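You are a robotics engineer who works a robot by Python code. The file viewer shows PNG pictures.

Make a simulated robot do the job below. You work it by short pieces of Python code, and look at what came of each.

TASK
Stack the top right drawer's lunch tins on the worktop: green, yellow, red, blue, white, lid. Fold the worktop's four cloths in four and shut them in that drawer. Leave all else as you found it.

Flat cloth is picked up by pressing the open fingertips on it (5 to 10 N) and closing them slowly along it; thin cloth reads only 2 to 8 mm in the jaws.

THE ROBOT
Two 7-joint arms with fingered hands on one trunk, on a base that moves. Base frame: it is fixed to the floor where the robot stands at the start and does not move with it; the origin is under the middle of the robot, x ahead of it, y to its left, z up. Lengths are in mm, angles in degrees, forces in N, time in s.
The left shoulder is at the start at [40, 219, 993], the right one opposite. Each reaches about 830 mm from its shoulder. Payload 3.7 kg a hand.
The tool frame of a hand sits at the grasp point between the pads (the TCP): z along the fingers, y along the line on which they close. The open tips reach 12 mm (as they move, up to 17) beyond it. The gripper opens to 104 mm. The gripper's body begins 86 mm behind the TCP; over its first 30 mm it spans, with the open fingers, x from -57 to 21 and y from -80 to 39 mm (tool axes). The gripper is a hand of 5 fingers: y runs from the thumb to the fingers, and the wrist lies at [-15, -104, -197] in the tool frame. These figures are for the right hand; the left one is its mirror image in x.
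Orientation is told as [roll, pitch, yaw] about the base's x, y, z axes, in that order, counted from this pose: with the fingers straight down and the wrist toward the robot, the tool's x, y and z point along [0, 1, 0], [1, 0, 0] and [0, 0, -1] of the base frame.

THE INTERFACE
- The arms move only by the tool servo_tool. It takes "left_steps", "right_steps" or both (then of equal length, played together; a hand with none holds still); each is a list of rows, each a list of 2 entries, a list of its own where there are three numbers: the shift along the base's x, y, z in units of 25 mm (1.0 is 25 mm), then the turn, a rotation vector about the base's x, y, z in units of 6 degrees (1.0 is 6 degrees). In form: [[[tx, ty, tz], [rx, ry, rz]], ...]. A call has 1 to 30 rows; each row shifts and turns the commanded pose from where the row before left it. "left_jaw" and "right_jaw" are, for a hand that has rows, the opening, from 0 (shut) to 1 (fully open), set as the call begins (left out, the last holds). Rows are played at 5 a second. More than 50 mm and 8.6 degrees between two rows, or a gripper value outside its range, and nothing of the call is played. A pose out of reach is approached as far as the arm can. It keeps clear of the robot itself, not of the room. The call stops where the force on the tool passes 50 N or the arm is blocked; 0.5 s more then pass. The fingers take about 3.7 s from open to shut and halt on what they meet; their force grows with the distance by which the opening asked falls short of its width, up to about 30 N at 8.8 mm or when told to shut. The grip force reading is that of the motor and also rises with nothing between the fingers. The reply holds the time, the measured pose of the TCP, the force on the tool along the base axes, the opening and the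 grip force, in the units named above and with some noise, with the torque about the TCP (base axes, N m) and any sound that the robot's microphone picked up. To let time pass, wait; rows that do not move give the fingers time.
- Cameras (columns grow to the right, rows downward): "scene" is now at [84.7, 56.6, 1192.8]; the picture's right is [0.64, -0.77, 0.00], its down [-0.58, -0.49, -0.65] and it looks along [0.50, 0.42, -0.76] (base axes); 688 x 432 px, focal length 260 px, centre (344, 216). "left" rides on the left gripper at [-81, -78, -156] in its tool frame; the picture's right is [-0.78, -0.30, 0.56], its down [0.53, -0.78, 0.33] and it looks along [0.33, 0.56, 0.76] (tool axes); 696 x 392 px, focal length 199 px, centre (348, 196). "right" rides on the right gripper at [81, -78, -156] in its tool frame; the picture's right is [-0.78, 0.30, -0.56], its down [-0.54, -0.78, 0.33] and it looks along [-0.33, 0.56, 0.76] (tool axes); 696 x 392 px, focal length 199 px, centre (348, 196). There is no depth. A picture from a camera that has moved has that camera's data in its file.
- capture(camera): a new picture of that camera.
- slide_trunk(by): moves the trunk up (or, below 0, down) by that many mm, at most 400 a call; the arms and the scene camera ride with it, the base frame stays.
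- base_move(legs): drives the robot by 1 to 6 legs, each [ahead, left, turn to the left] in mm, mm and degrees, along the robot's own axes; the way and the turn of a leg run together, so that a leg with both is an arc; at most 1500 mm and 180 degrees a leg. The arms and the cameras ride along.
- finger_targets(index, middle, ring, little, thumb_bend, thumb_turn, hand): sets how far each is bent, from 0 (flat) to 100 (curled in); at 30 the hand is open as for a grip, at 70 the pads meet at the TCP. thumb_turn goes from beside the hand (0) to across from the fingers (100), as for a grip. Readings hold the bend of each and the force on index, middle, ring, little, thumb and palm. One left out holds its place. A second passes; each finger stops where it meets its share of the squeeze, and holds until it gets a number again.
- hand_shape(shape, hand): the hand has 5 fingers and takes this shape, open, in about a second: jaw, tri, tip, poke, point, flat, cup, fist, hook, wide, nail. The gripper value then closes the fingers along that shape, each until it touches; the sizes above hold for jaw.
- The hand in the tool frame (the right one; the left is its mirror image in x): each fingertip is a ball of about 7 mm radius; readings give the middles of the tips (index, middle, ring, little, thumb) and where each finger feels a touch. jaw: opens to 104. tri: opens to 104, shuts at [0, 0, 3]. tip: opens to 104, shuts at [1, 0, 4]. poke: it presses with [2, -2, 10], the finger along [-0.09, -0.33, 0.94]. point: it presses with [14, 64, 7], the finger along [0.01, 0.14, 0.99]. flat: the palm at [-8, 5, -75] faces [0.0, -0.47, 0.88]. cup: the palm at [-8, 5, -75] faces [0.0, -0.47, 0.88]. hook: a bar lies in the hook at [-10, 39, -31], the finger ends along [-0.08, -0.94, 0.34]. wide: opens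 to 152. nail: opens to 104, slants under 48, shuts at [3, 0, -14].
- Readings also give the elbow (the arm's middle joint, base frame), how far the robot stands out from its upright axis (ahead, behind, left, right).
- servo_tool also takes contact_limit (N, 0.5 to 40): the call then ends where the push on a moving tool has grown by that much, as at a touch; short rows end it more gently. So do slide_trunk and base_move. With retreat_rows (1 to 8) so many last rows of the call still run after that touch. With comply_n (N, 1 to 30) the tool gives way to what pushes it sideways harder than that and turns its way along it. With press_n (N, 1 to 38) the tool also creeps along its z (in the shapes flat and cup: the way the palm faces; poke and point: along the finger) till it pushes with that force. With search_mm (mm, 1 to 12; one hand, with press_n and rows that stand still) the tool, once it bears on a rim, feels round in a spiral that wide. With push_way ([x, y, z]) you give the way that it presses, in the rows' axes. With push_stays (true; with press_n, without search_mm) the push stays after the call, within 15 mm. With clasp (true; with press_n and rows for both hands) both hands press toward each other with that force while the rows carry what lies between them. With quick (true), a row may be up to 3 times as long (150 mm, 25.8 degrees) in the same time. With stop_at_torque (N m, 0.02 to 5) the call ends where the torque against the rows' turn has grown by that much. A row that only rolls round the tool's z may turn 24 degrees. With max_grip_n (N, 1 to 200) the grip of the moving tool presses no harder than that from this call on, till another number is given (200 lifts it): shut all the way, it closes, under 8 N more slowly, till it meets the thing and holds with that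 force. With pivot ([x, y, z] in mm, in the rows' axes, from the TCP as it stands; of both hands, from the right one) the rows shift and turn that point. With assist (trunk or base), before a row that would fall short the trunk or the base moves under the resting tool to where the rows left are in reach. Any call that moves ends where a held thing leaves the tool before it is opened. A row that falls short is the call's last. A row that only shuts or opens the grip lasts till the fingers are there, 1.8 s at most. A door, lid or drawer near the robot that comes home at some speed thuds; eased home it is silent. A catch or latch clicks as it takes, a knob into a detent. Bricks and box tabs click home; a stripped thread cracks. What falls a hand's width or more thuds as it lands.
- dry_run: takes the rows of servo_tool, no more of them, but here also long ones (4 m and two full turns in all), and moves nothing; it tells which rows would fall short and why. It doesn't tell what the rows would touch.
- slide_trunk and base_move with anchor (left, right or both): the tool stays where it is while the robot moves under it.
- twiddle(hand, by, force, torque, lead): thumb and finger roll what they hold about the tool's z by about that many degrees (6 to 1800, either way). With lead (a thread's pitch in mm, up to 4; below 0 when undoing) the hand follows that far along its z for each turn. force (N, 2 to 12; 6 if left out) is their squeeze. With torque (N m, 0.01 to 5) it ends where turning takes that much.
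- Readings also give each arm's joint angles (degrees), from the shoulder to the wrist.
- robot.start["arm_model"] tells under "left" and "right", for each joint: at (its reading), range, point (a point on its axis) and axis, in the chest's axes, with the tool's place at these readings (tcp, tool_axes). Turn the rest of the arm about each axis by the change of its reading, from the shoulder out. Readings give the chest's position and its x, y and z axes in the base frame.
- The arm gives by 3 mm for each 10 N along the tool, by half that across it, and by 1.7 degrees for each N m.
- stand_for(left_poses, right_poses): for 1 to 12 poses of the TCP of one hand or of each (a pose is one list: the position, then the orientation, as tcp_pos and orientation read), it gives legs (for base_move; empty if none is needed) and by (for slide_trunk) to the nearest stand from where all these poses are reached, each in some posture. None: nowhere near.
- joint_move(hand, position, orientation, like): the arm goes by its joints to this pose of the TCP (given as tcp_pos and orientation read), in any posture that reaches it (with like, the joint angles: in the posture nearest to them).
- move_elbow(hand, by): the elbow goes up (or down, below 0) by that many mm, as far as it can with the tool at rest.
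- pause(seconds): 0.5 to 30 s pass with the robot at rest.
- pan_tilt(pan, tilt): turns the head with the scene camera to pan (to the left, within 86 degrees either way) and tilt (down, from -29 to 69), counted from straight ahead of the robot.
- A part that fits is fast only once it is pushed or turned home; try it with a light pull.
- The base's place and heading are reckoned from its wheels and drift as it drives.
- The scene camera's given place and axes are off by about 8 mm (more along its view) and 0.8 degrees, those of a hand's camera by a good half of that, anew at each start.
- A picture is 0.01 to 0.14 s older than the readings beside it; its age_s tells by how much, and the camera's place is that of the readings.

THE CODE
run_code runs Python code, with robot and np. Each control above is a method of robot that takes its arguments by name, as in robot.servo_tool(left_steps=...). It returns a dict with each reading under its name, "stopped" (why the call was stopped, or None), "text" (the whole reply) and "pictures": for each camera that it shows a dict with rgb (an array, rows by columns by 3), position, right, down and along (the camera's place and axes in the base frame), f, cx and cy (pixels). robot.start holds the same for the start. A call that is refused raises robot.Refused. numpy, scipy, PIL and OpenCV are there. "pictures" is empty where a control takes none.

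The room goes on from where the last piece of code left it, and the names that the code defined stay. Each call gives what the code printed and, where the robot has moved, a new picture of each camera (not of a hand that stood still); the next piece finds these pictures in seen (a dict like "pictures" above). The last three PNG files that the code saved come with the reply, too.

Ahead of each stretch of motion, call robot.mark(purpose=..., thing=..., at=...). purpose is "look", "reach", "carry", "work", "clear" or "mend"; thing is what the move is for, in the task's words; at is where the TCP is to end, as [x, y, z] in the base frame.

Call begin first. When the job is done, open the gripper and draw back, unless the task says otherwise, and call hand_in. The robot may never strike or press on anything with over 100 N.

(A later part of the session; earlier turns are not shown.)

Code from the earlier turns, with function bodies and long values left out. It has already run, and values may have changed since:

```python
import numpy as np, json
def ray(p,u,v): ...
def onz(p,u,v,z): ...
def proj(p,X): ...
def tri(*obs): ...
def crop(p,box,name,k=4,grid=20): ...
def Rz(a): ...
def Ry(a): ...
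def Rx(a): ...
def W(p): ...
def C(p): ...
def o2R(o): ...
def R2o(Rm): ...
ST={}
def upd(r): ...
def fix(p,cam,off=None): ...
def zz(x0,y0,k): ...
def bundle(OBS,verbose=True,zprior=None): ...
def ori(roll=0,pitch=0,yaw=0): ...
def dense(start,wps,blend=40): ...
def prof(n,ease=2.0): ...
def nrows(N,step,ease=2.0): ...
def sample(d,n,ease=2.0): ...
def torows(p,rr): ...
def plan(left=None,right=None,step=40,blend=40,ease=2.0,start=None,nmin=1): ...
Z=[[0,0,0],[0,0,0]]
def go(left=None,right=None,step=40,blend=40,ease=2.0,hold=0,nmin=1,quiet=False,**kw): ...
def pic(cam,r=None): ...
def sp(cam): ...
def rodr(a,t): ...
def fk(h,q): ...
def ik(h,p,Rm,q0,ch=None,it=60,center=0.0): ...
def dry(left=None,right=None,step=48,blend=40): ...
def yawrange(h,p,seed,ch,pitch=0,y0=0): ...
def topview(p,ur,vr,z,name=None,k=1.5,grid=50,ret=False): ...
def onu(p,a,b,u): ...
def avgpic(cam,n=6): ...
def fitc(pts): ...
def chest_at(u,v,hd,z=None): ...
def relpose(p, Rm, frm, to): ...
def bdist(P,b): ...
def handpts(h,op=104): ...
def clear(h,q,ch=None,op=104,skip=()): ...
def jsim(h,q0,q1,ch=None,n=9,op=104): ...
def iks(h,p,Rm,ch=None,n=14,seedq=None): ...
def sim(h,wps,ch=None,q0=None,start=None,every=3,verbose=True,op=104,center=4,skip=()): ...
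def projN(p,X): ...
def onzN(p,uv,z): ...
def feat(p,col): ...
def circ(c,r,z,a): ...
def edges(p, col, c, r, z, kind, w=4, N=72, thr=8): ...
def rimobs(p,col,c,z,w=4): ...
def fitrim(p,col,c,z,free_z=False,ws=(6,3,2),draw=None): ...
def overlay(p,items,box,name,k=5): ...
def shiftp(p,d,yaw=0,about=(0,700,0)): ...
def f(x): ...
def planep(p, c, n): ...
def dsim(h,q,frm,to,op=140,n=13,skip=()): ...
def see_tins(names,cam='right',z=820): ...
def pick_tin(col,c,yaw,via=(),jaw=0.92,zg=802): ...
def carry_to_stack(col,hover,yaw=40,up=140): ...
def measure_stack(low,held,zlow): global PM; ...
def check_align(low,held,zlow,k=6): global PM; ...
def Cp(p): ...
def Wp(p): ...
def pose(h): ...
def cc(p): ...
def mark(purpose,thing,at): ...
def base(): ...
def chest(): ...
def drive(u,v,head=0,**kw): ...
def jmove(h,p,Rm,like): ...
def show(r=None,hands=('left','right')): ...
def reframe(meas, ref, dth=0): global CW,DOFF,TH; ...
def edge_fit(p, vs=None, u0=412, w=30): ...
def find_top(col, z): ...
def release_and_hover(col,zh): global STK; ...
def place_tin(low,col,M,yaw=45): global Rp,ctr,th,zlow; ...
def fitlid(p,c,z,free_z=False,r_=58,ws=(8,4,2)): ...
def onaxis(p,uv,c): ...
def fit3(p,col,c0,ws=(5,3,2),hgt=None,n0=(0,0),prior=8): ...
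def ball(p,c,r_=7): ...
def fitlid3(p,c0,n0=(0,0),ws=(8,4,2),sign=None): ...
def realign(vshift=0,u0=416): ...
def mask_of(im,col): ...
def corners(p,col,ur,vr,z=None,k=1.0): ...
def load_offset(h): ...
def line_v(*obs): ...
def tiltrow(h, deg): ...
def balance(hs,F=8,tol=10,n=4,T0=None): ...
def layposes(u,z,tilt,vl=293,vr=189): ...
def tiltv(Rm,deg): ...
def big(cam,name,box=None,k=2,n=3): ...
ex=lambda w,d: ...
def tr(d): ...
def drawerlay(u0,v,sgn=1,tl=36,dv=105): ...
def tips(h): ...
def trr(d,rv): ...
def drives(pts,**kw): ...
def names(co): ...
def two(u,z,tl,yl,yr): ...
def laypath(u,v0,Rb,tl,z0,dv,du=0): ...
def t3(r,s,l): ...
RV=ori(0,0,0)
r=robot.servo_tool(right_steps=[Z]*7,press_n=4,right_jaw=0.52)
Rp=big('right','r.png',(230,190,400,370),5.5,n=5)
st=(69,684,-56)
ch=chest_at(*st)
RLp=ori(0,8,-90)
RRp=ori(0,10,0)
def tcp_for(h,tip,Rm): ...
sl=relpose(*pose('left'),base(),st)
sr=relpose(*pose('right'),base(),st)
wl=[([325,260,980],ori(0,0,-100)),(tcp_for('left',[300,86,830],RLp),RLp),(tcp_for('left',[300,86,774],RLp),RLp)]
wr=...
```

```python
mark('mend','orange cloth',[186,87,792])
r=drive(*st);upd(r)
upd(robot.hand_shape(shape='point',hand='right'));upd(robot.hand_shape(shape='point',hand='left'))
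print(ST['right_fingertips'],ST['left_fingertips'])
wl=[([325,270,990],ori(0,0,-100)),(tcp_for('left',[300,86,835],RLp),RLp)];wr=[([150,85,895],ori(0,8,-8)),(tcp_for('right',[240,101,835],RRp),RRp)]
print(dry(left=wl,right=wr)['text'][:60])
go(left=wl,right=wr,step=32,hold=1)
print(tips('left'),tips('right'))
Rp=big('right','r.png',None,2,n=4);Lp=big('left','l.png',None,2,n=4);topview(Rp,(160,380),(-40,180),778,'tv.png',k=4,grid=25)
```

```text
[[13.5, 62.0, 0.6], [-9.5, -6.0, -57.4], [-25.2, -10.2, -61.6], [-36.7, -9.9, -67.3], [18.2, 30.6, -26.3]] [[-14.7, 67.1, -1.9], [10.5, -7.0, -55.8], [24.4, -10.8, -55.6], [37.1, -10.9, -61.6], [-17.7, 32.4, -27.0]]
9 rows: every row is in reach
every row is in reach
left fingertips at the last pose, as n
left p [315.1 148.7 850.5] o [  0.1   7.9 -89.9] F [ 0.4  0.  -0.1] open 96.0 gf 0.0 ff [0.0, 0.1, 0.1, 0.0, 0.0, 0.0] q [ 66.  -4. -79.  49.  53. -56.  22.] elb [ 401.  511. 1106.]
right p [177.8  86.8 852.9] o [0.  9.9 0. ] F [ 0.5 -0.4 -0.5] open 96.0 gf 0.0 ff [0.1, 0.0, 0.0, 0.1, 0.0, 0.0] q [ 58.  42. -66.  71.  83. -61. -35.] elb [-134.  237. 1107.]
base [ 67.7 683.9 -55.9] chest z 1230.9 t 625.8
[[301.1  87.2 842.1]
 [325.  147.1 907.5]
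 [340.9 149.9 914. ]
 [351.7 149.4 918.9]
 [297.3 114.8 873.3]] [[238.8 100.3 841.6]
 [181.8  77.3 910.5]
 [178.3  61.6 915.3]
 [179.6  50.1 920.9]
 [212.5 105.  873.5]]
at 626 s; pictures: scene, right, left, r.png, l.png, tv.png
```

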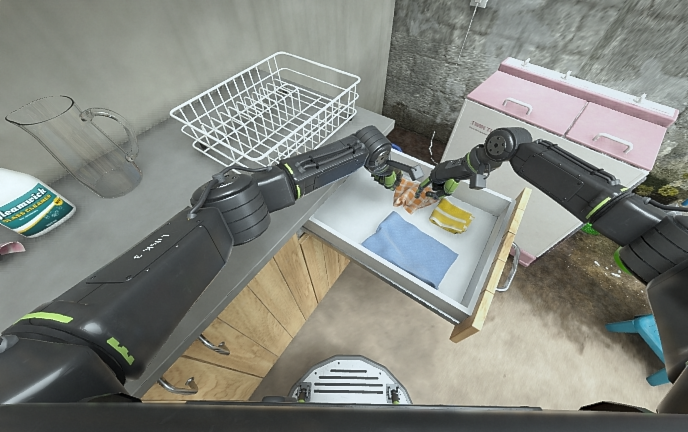

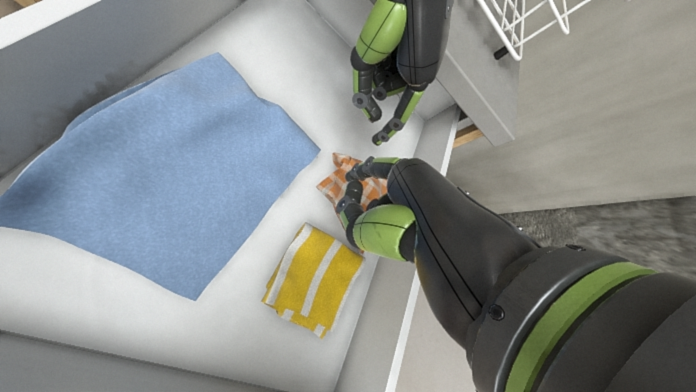

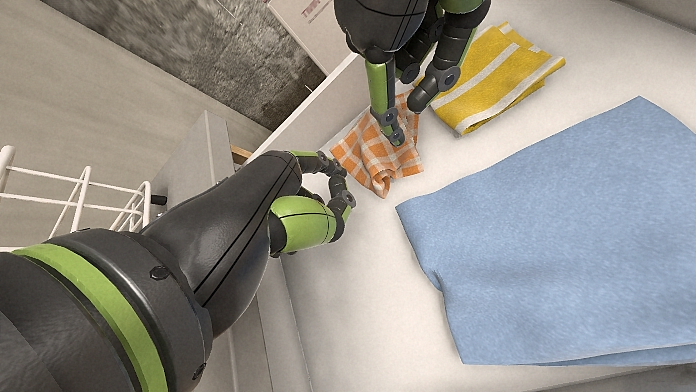

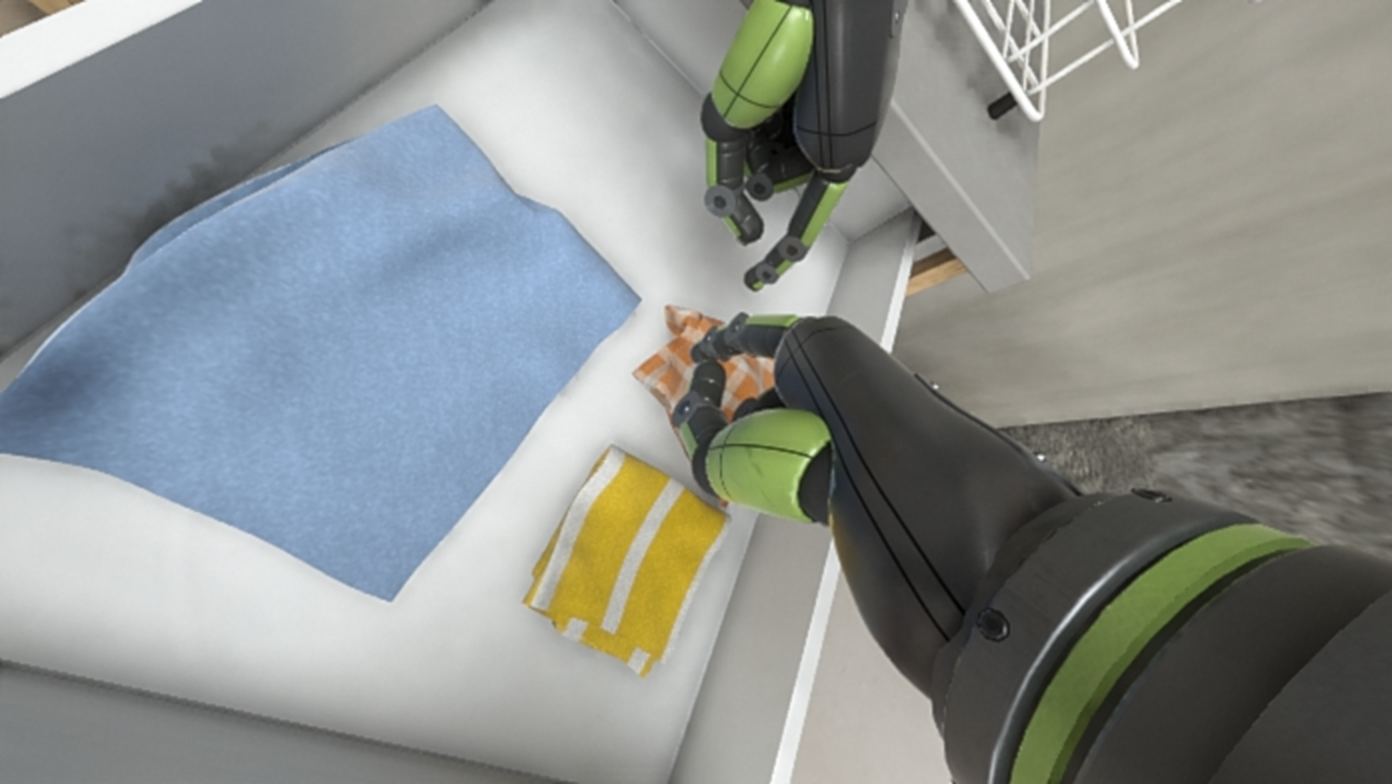

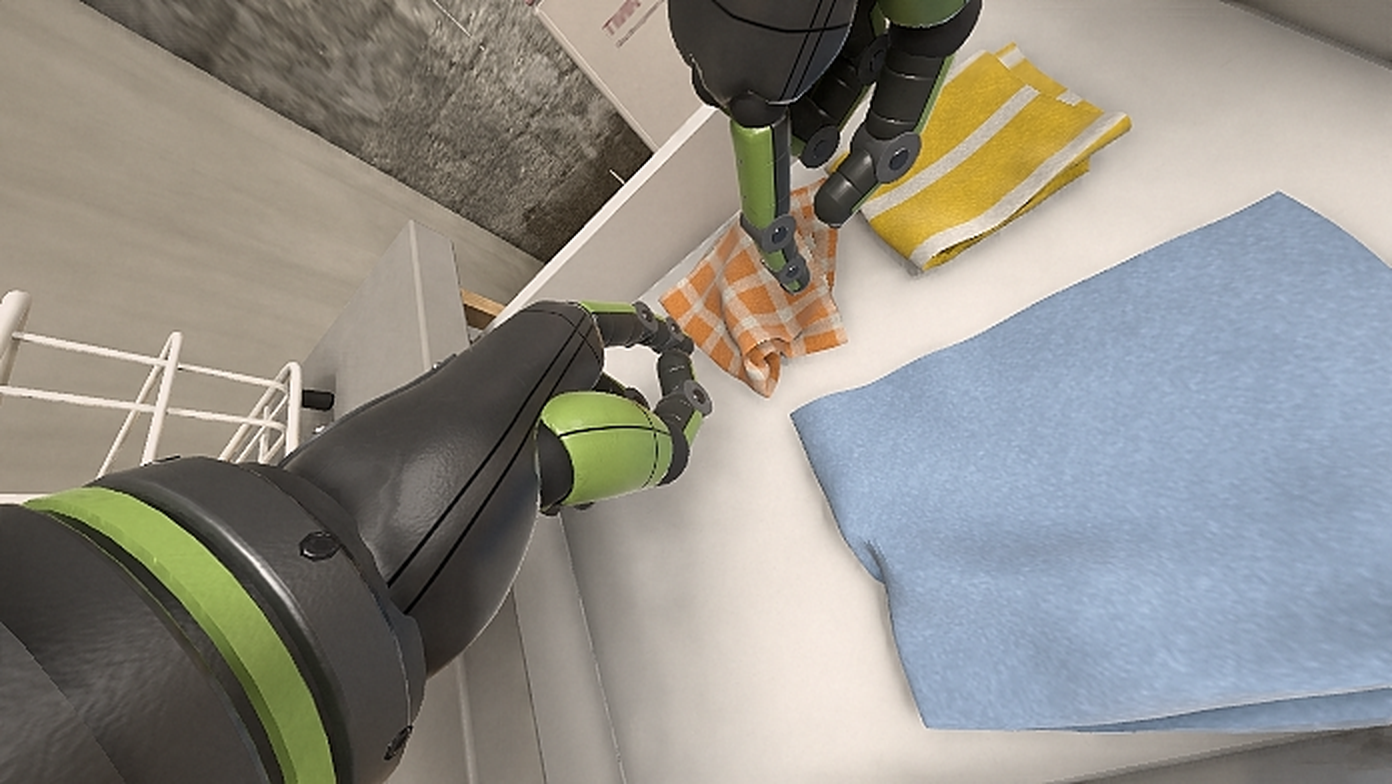

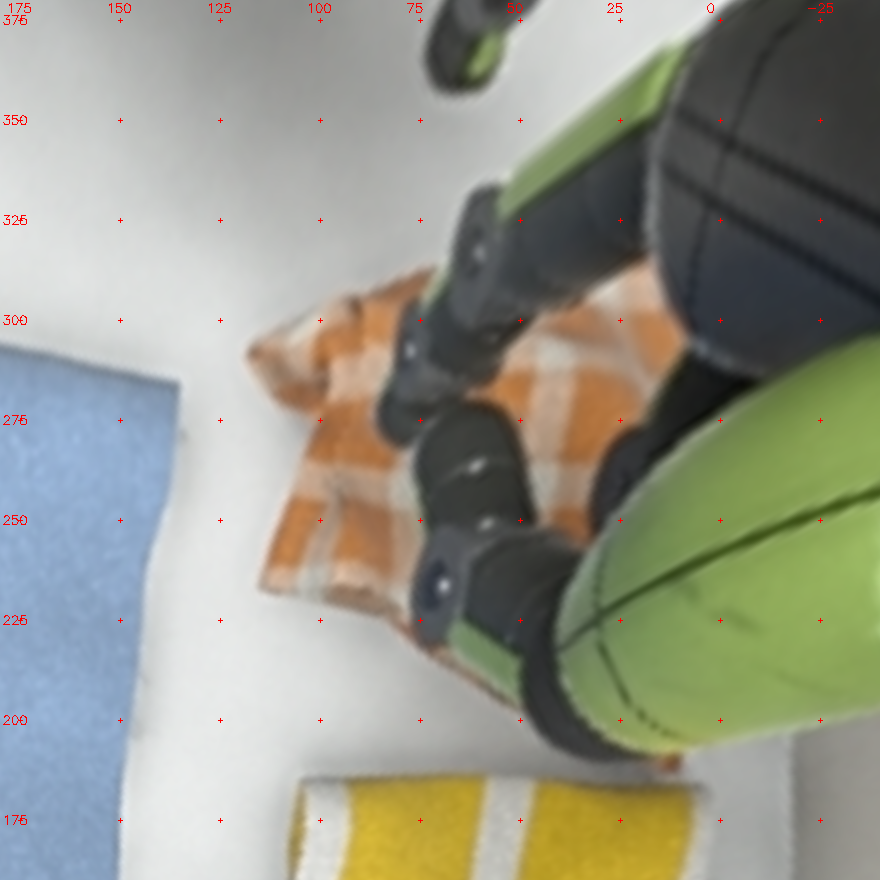

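```python
Lp=big('left','l.png',(320,80,450,210),8,n=8);topview(Lp,(160,380),(-40,180),774,'tv.png',k=4,grid=25)
```

```text
at 626 s; pictures: l.png, tv.png
```

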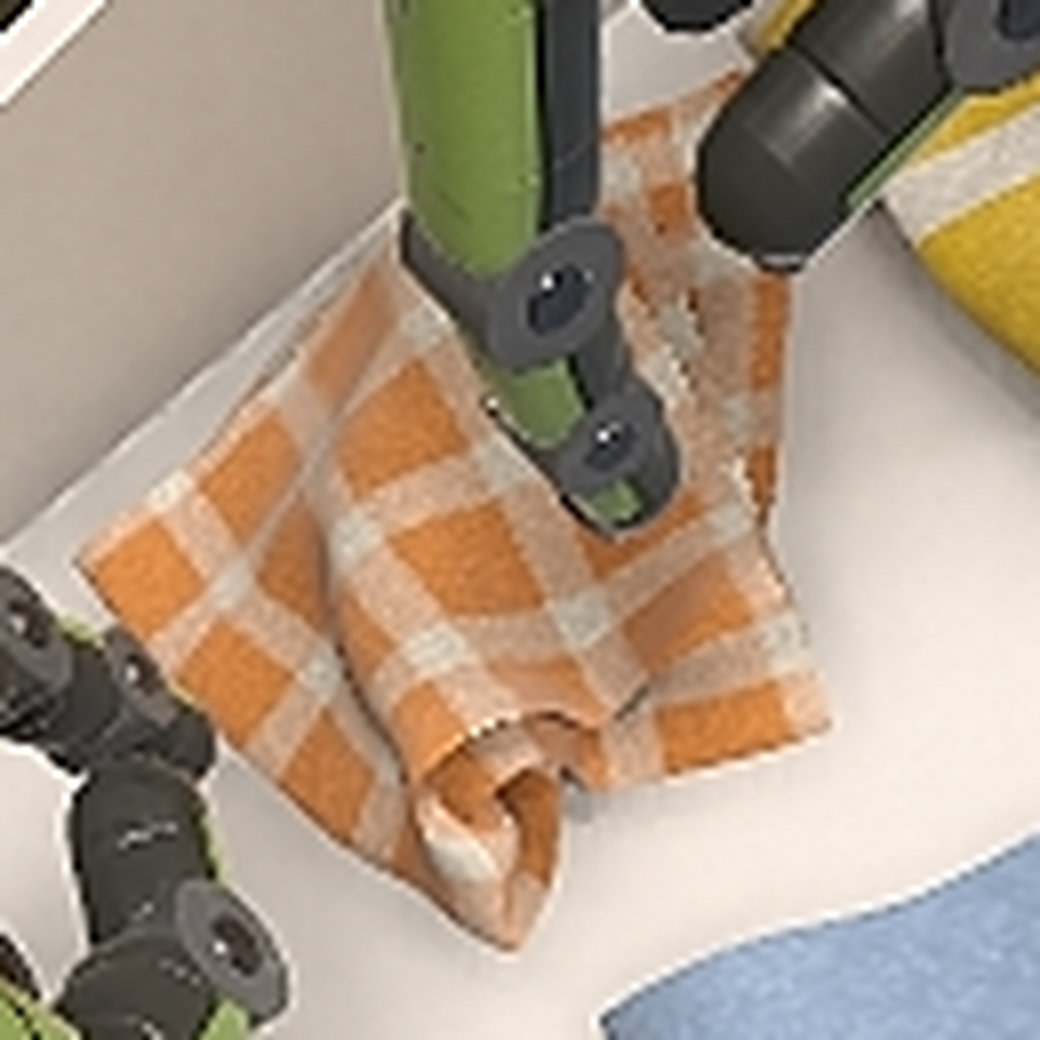

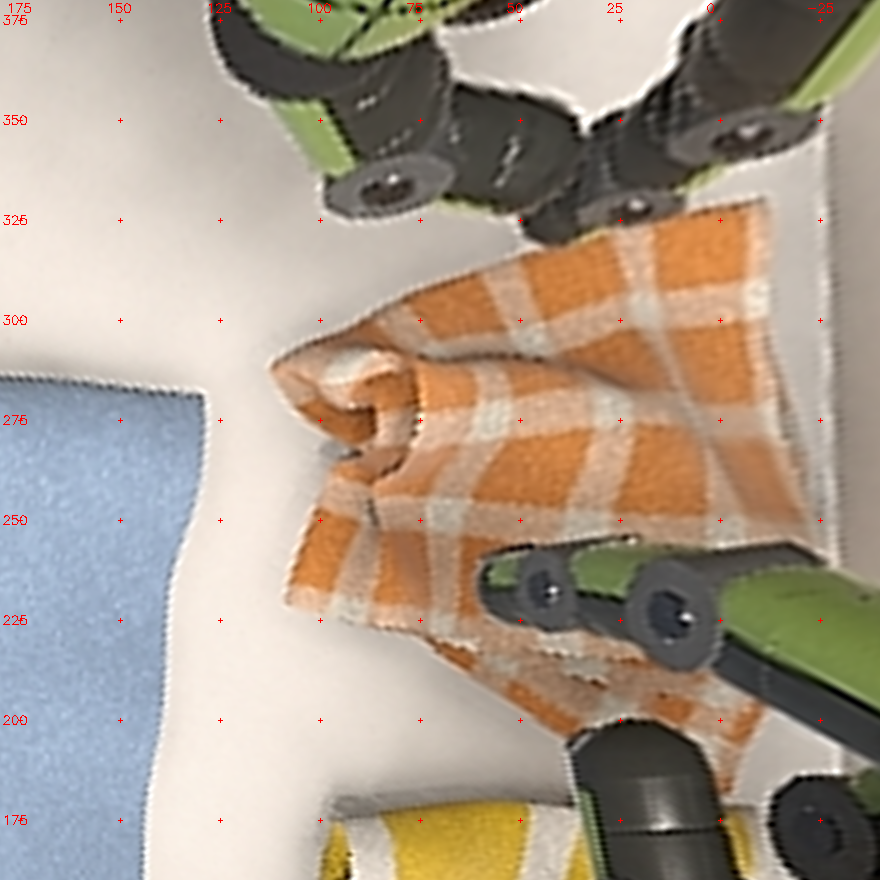

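```python
def tip_goal(h,xy,z):
    p,Rm=pose(h);t=tips(h)[0];return (p+np.array([xy[0],xy[1],z])-t,Rm)
go(left=[tip_goal('left',(300,73),812),tip_goal('left',(299.5,73),788)],right=[tip_goal('right',(244,103),812),tip_goal('right',(246,103),788)],step=18,blend=10,quiet=True)
r=robot.servo_tool(left_steps=[Z]*6,right_steps=[Z]*6,press_n=3);show(r);print(tips('left')[0],tips('right')[0])
Lp=big('left','l.png',(280,80,460,240),6,n=4);Rp=big('right','r.png',(260,110,420,260),6,n=4)
```

```text
left p [313.2 134.3 788.9] o [  0.1   7.9 -89.9] F [0.9 0.3 0.4] open 96.0 gf 0.0 ff [0.0, 0.0, 0.0, 0.1, 0.0, 0.0] q [ 63. -16. -80.  22.  60. -43.   8.] elb [ 337.  491. 1098.]
right p [185.1  89.5 790.7] o [0.1 9.8 0. ] F [ 0.5 -0.4 -0.3] open 96.0 gf 0.0 ff [0.0, 0.0, 0.0, 0.2, 0.1, 0.0] q [ 54.  36. -66.  62.  82. -55. -41.] elb [-113.  249. 1080.]
base [ 67.7 683.9 -55.9] chest z 1230.8 t 629.4
[299.2  72.7 780.5] [246.1 103.  779.6]
at 629 s; pictures: scene, right, left, l.png, r.png
```

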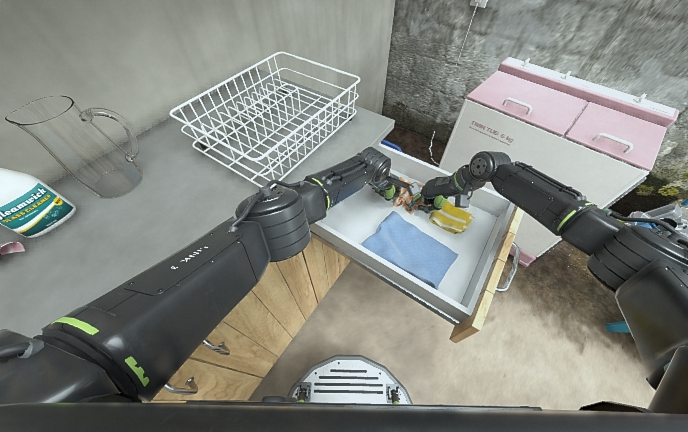

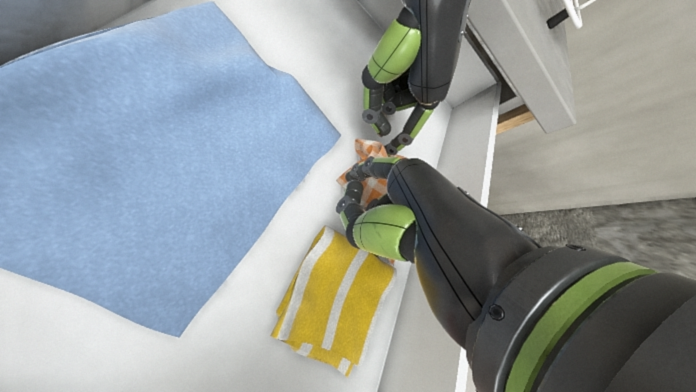

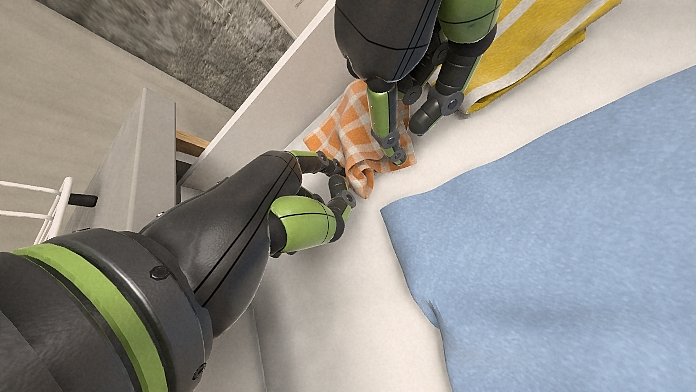

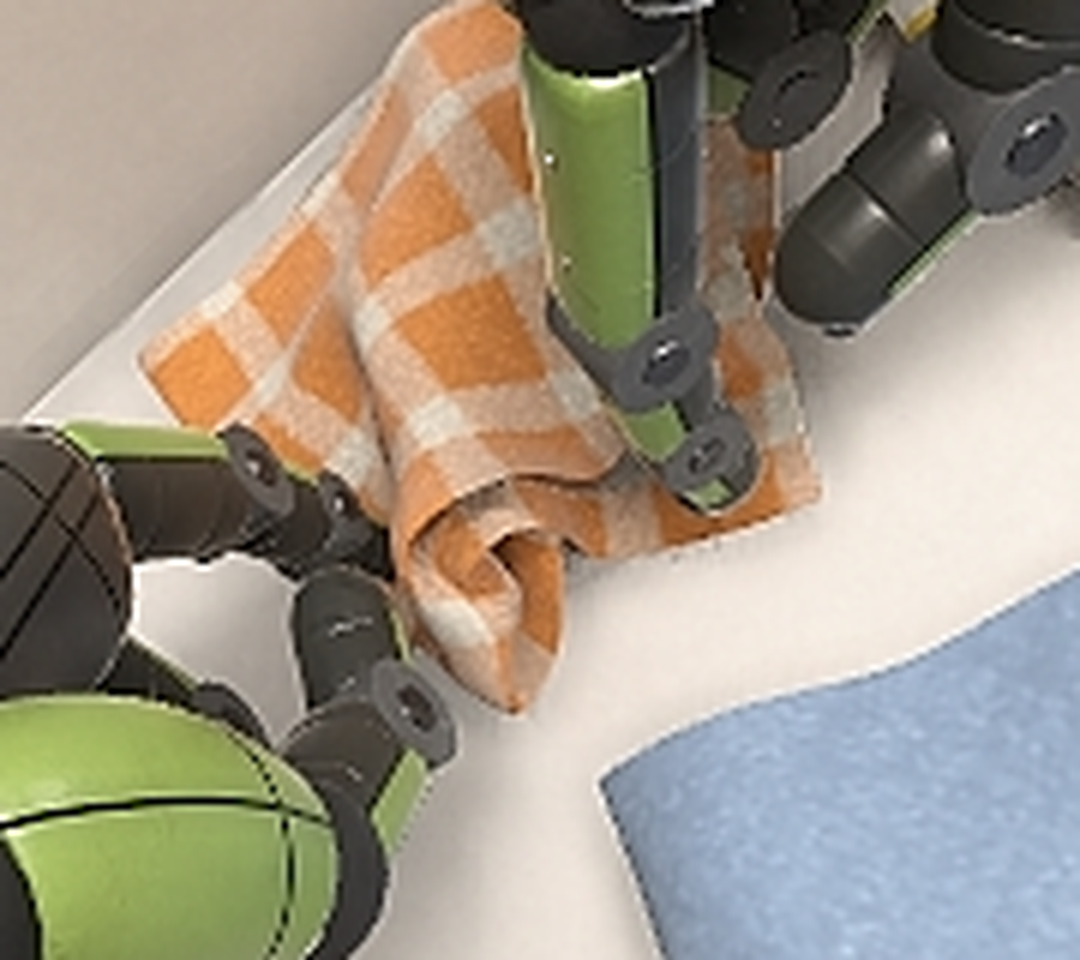

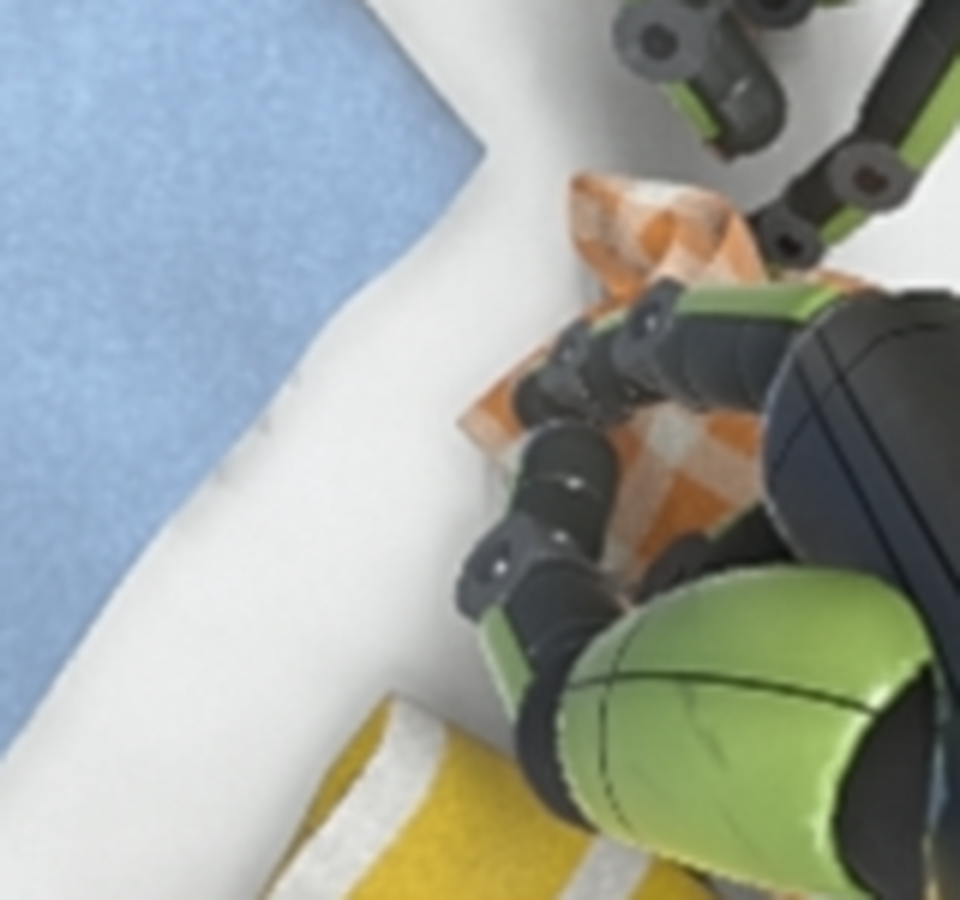

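```python
show()
print(tips('left')[0],tips('right')[0])
S=big('scene','a.png',k=2)
L=big('left','b.png',k=2)
Rr=big('right','c.png',k=2)
```

```text
left p [313.2 134.3 788.9] o [  0.1   7.9 -89.9] F [0.9 0.3 0.4] open 96.0 gf 0.0 ff [0.0, 0.0, 0.0, 0.1, 0.0, 0.0] q [ 63. -16. -80.  22.  60. -43.   8.] elb [ 337.  491. 1098.]
right p [185.1  89.5 790.7] o [0.1 9.8 0. ] F [ 0.5 -0.4 -0.3] open 96.0 gf 0.0 ff [0.0, 0.0, 0.0, 0.2, 0.1, 0.0] q [ 54.  36. -66.  62.  82. -55. -41.] elb [-113.  249. 1080.]
base [ 67.7 683.9 -55.9] chest z 1230.8 t 629.4
[299.2  72.7 780.5] [246.1 103.  779.6]
at 629 s; pictures: a.png, b.png, c.png
```

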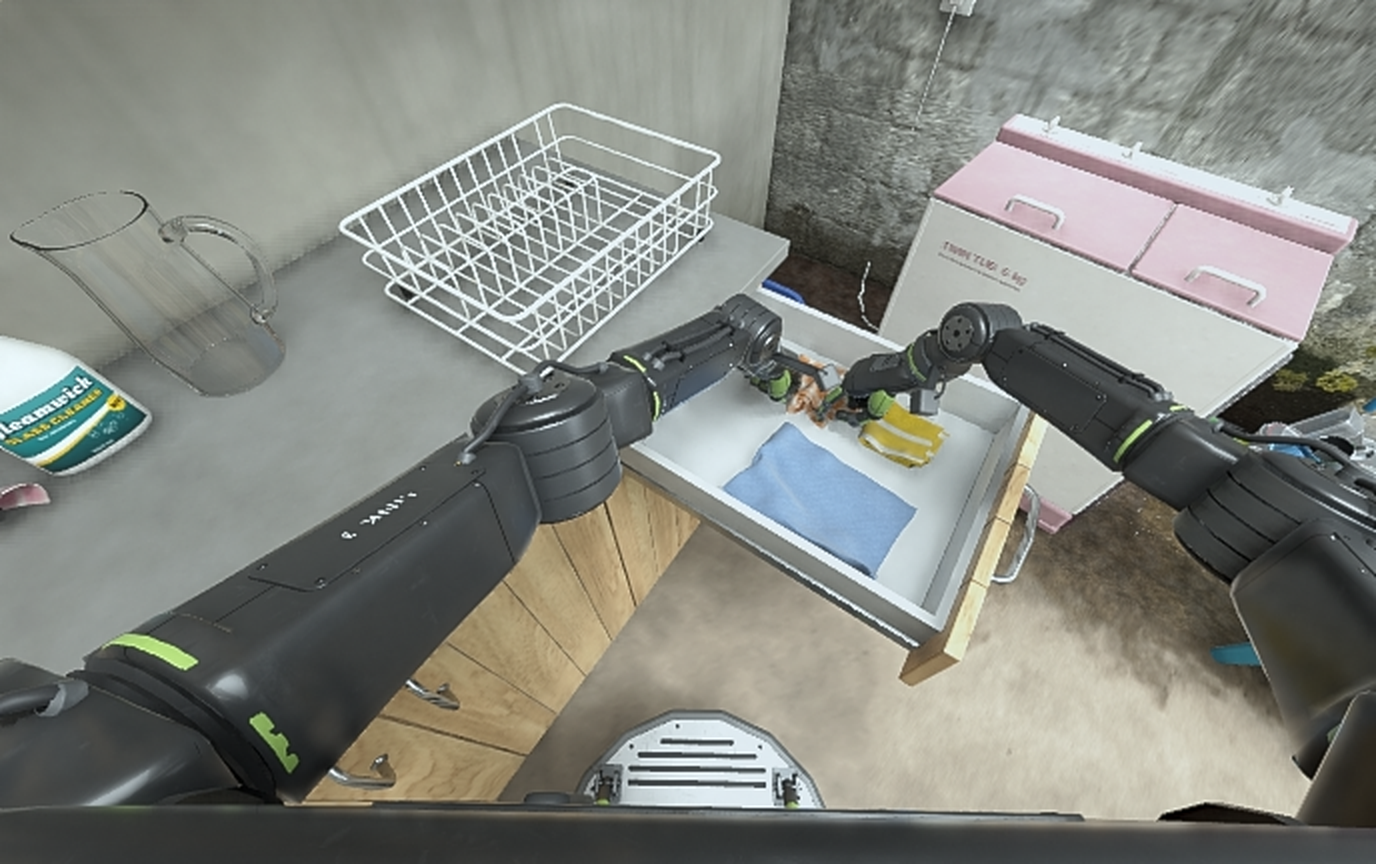

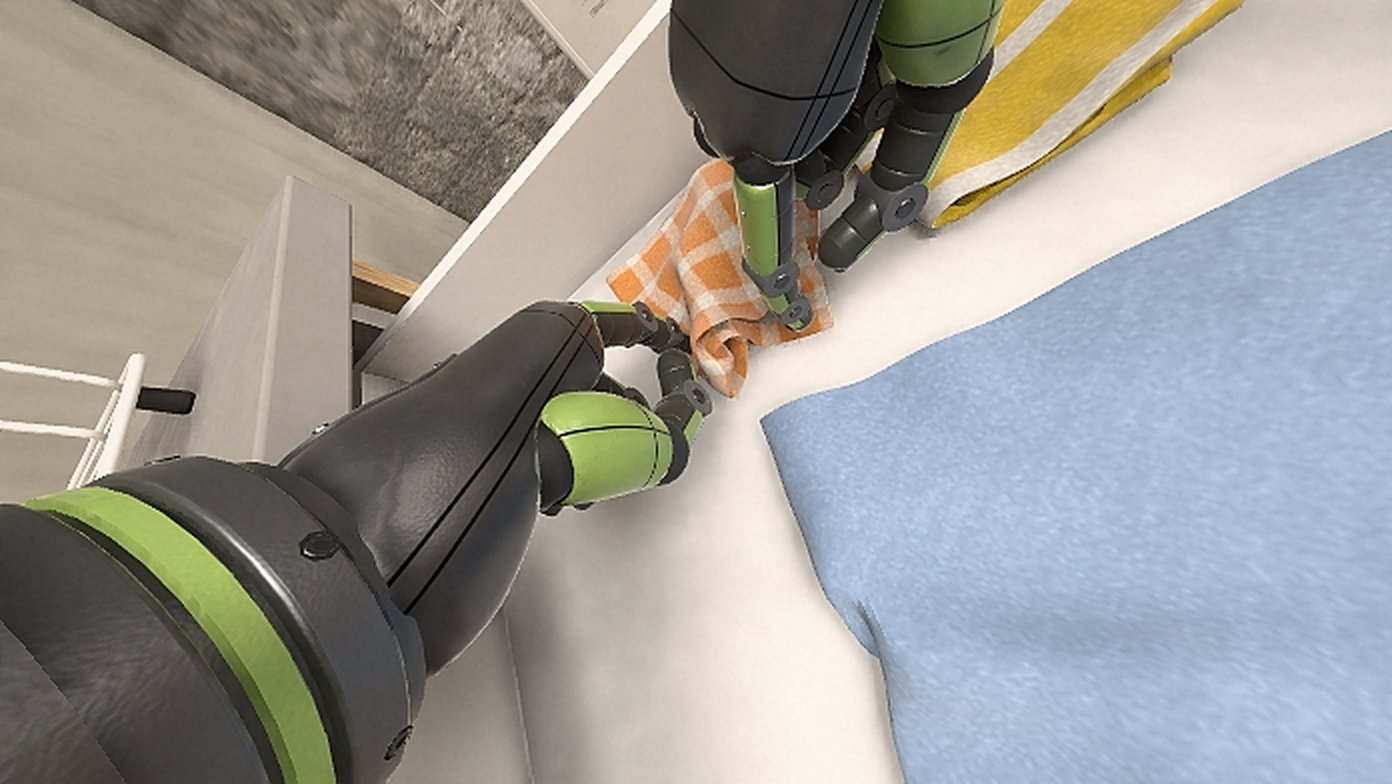

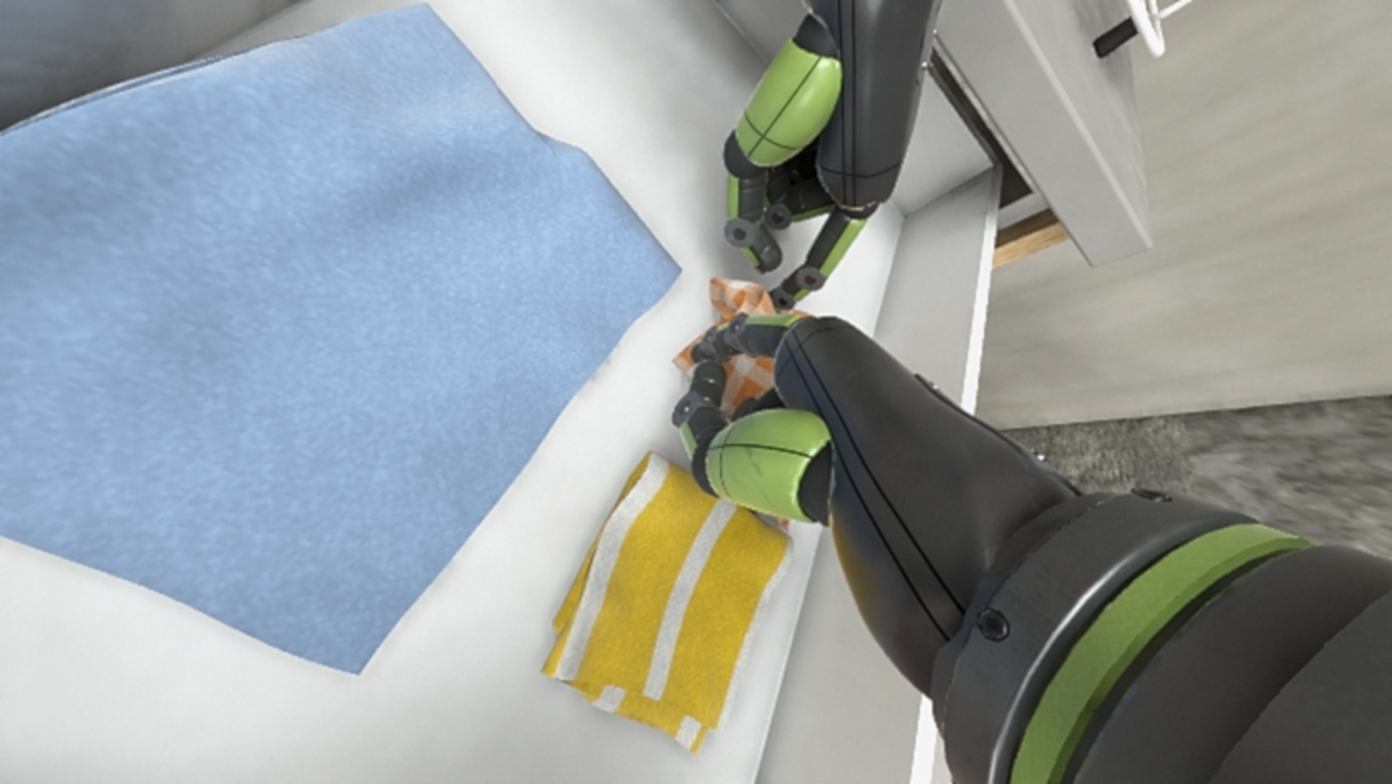

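```python
mark('mend','orange cloth',[185,90,787])
r=robot.servo_tool(left_steps=[Z]*5,right_steps=[Z]*5,press_n=3.5);show(r)
print(tips('left')[0],tips('right')[0])
print(dry(left=[(pose('left')[0]+[14,2,0],pose('left')[1])],right=[(pose('right')[0]+[-33,5,0],pose('right')[1])])['stopped'])
L=big('left','b.png',box=(250,50,450,250),k=5)
Rr=big('right','c.png',box=(280,90,480,290),k=5)
```

```text
left p [313.  133.6 786.9] o [ -0.1   7.5 -89.9] F [1.2 1.5 4.1] open 96.0 gf 0.0 ff [0.0, 0.1, 0.1, 0.1, 0.0, 0.0] q [ 63. -17. -80.  20.  61. -42.   6.] elb [ 332.  491. 1098.]
right p [184.8  90.  788.2] o [0.  9.4 0. ] F [-0.1 -0.2  3.3] open 96.0 gf 0.1 ff [0.1, 0.0, 0.0, 0.0, 0.0, 0.0] q [ 53.  36. -66.  62.  82. -54. -42.] elb [-111.  249. 1078.]
base [ 67.7 683.9 -55.9] chest z 1231.1 t 630.7
[299.3  71.5 778.4] [247.2 102.7 778.6]
1 rows: every row is in reach
None
at 631 s; pictures: scene, b.png, c.png
```

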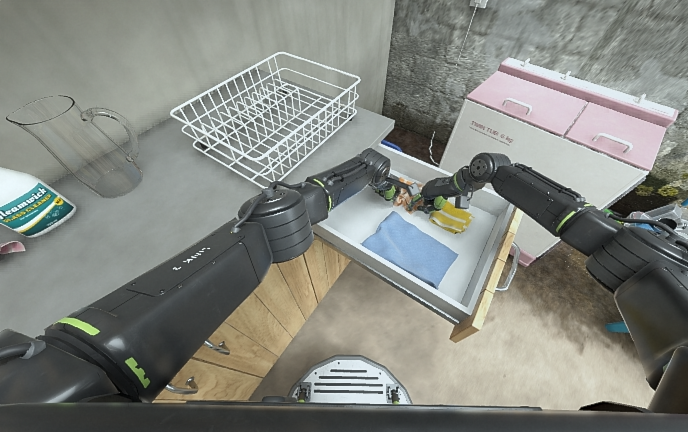

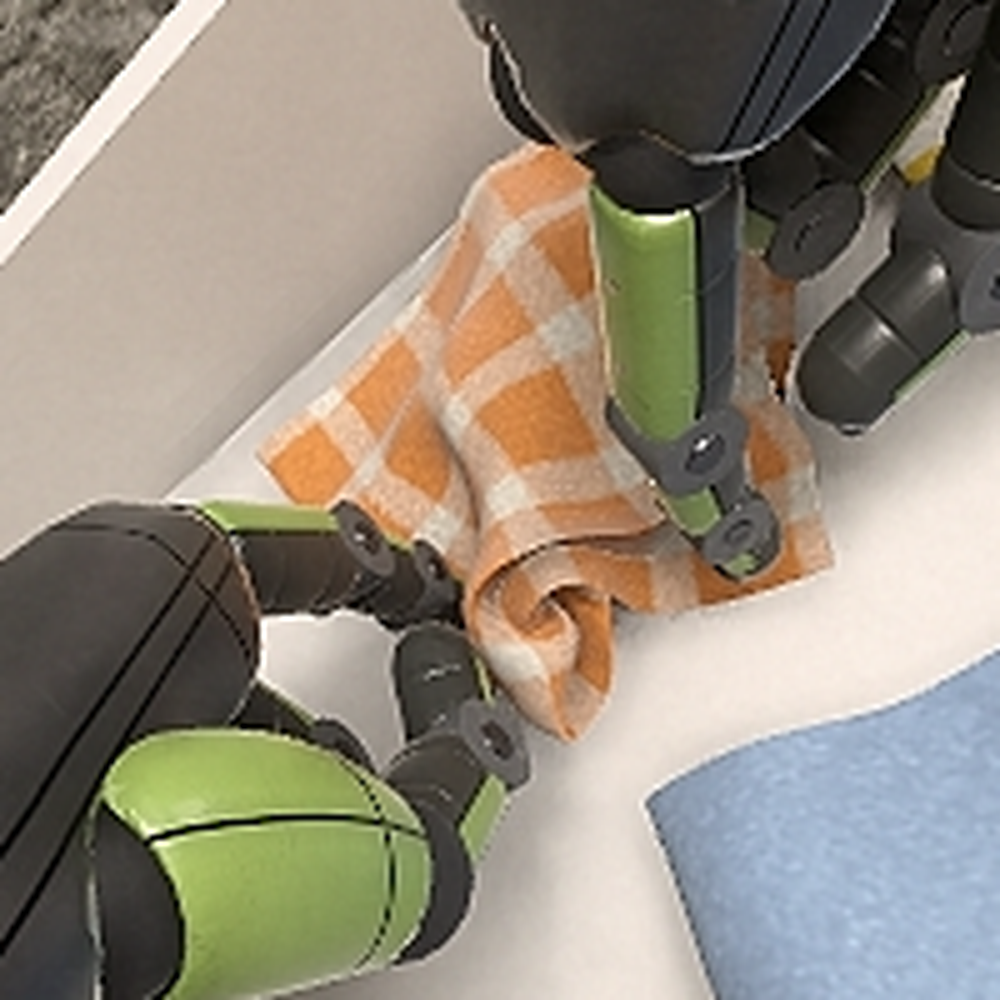

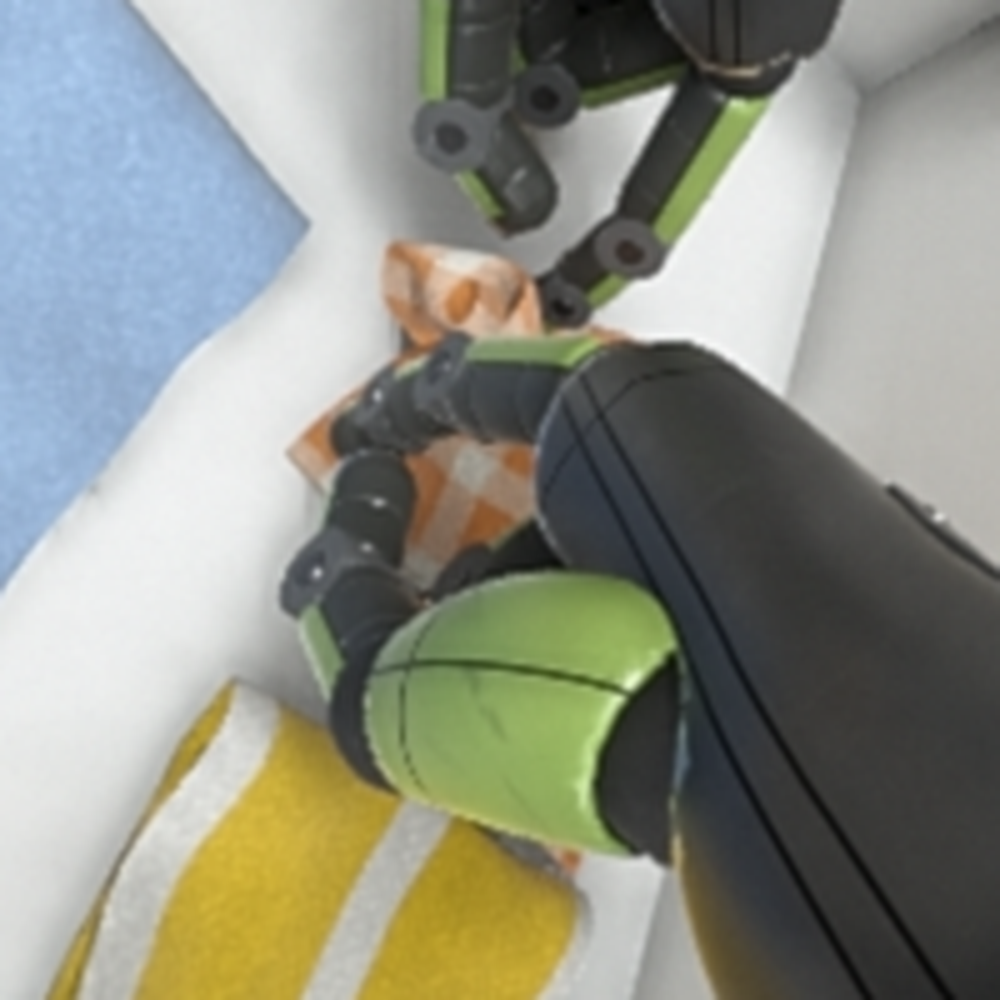

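```python
mark('mend','orange cloth',[152,95,788])
w=np.array([.6,1,1.2,1.2,1.2,1.2,1,.6]);w/=w.sum()
r=robot.servo_tool(left_steps=[tr(np.array([14,2,0])*x) for x in w]+[Z],right_steps=[tr(np.array([-33,5,0])*x) for x in w]+[Z],press_n=3);show(r)
print(tips('left')[0],tips('right')[0])
L=big('left','b.png',box=(270,50,470,250),k=5)
Rr=big('right','c.png',box=(280,90,480,290),k=5)
```

```text
left p [327.7 135.7 786.4] o [ -0.    7.6 -89.9] F [0.1 1.  3.2] open 96.0 gf 0.0 ff [0.0, 0.1, 0.1, 0.0, 0.0, 0.0] q [ 63. -15. -79.  21.  61. -42.   5.] elb [ 340.  493. 1098.]
right p [152.6  94.6 787.5] o [-0.   9.3  0. ] F [ 2.  -0.3  2.6] open 96.0 gf 0.1 ff [0.1, 0.0, 0.0, 0.0, 0.0, 0.0] q [ 50.  42. -65.  68.  83. -54. -41.] elb [-144.  253. 1080.]
base [ 67.7 683.9 -55.9] chest z 1231.1 t 633.0
[312.9  74.6 779.1] [214.3 108.9 777.5]
at 633 s; pictures: scene, right, left, b.png, c.png
```

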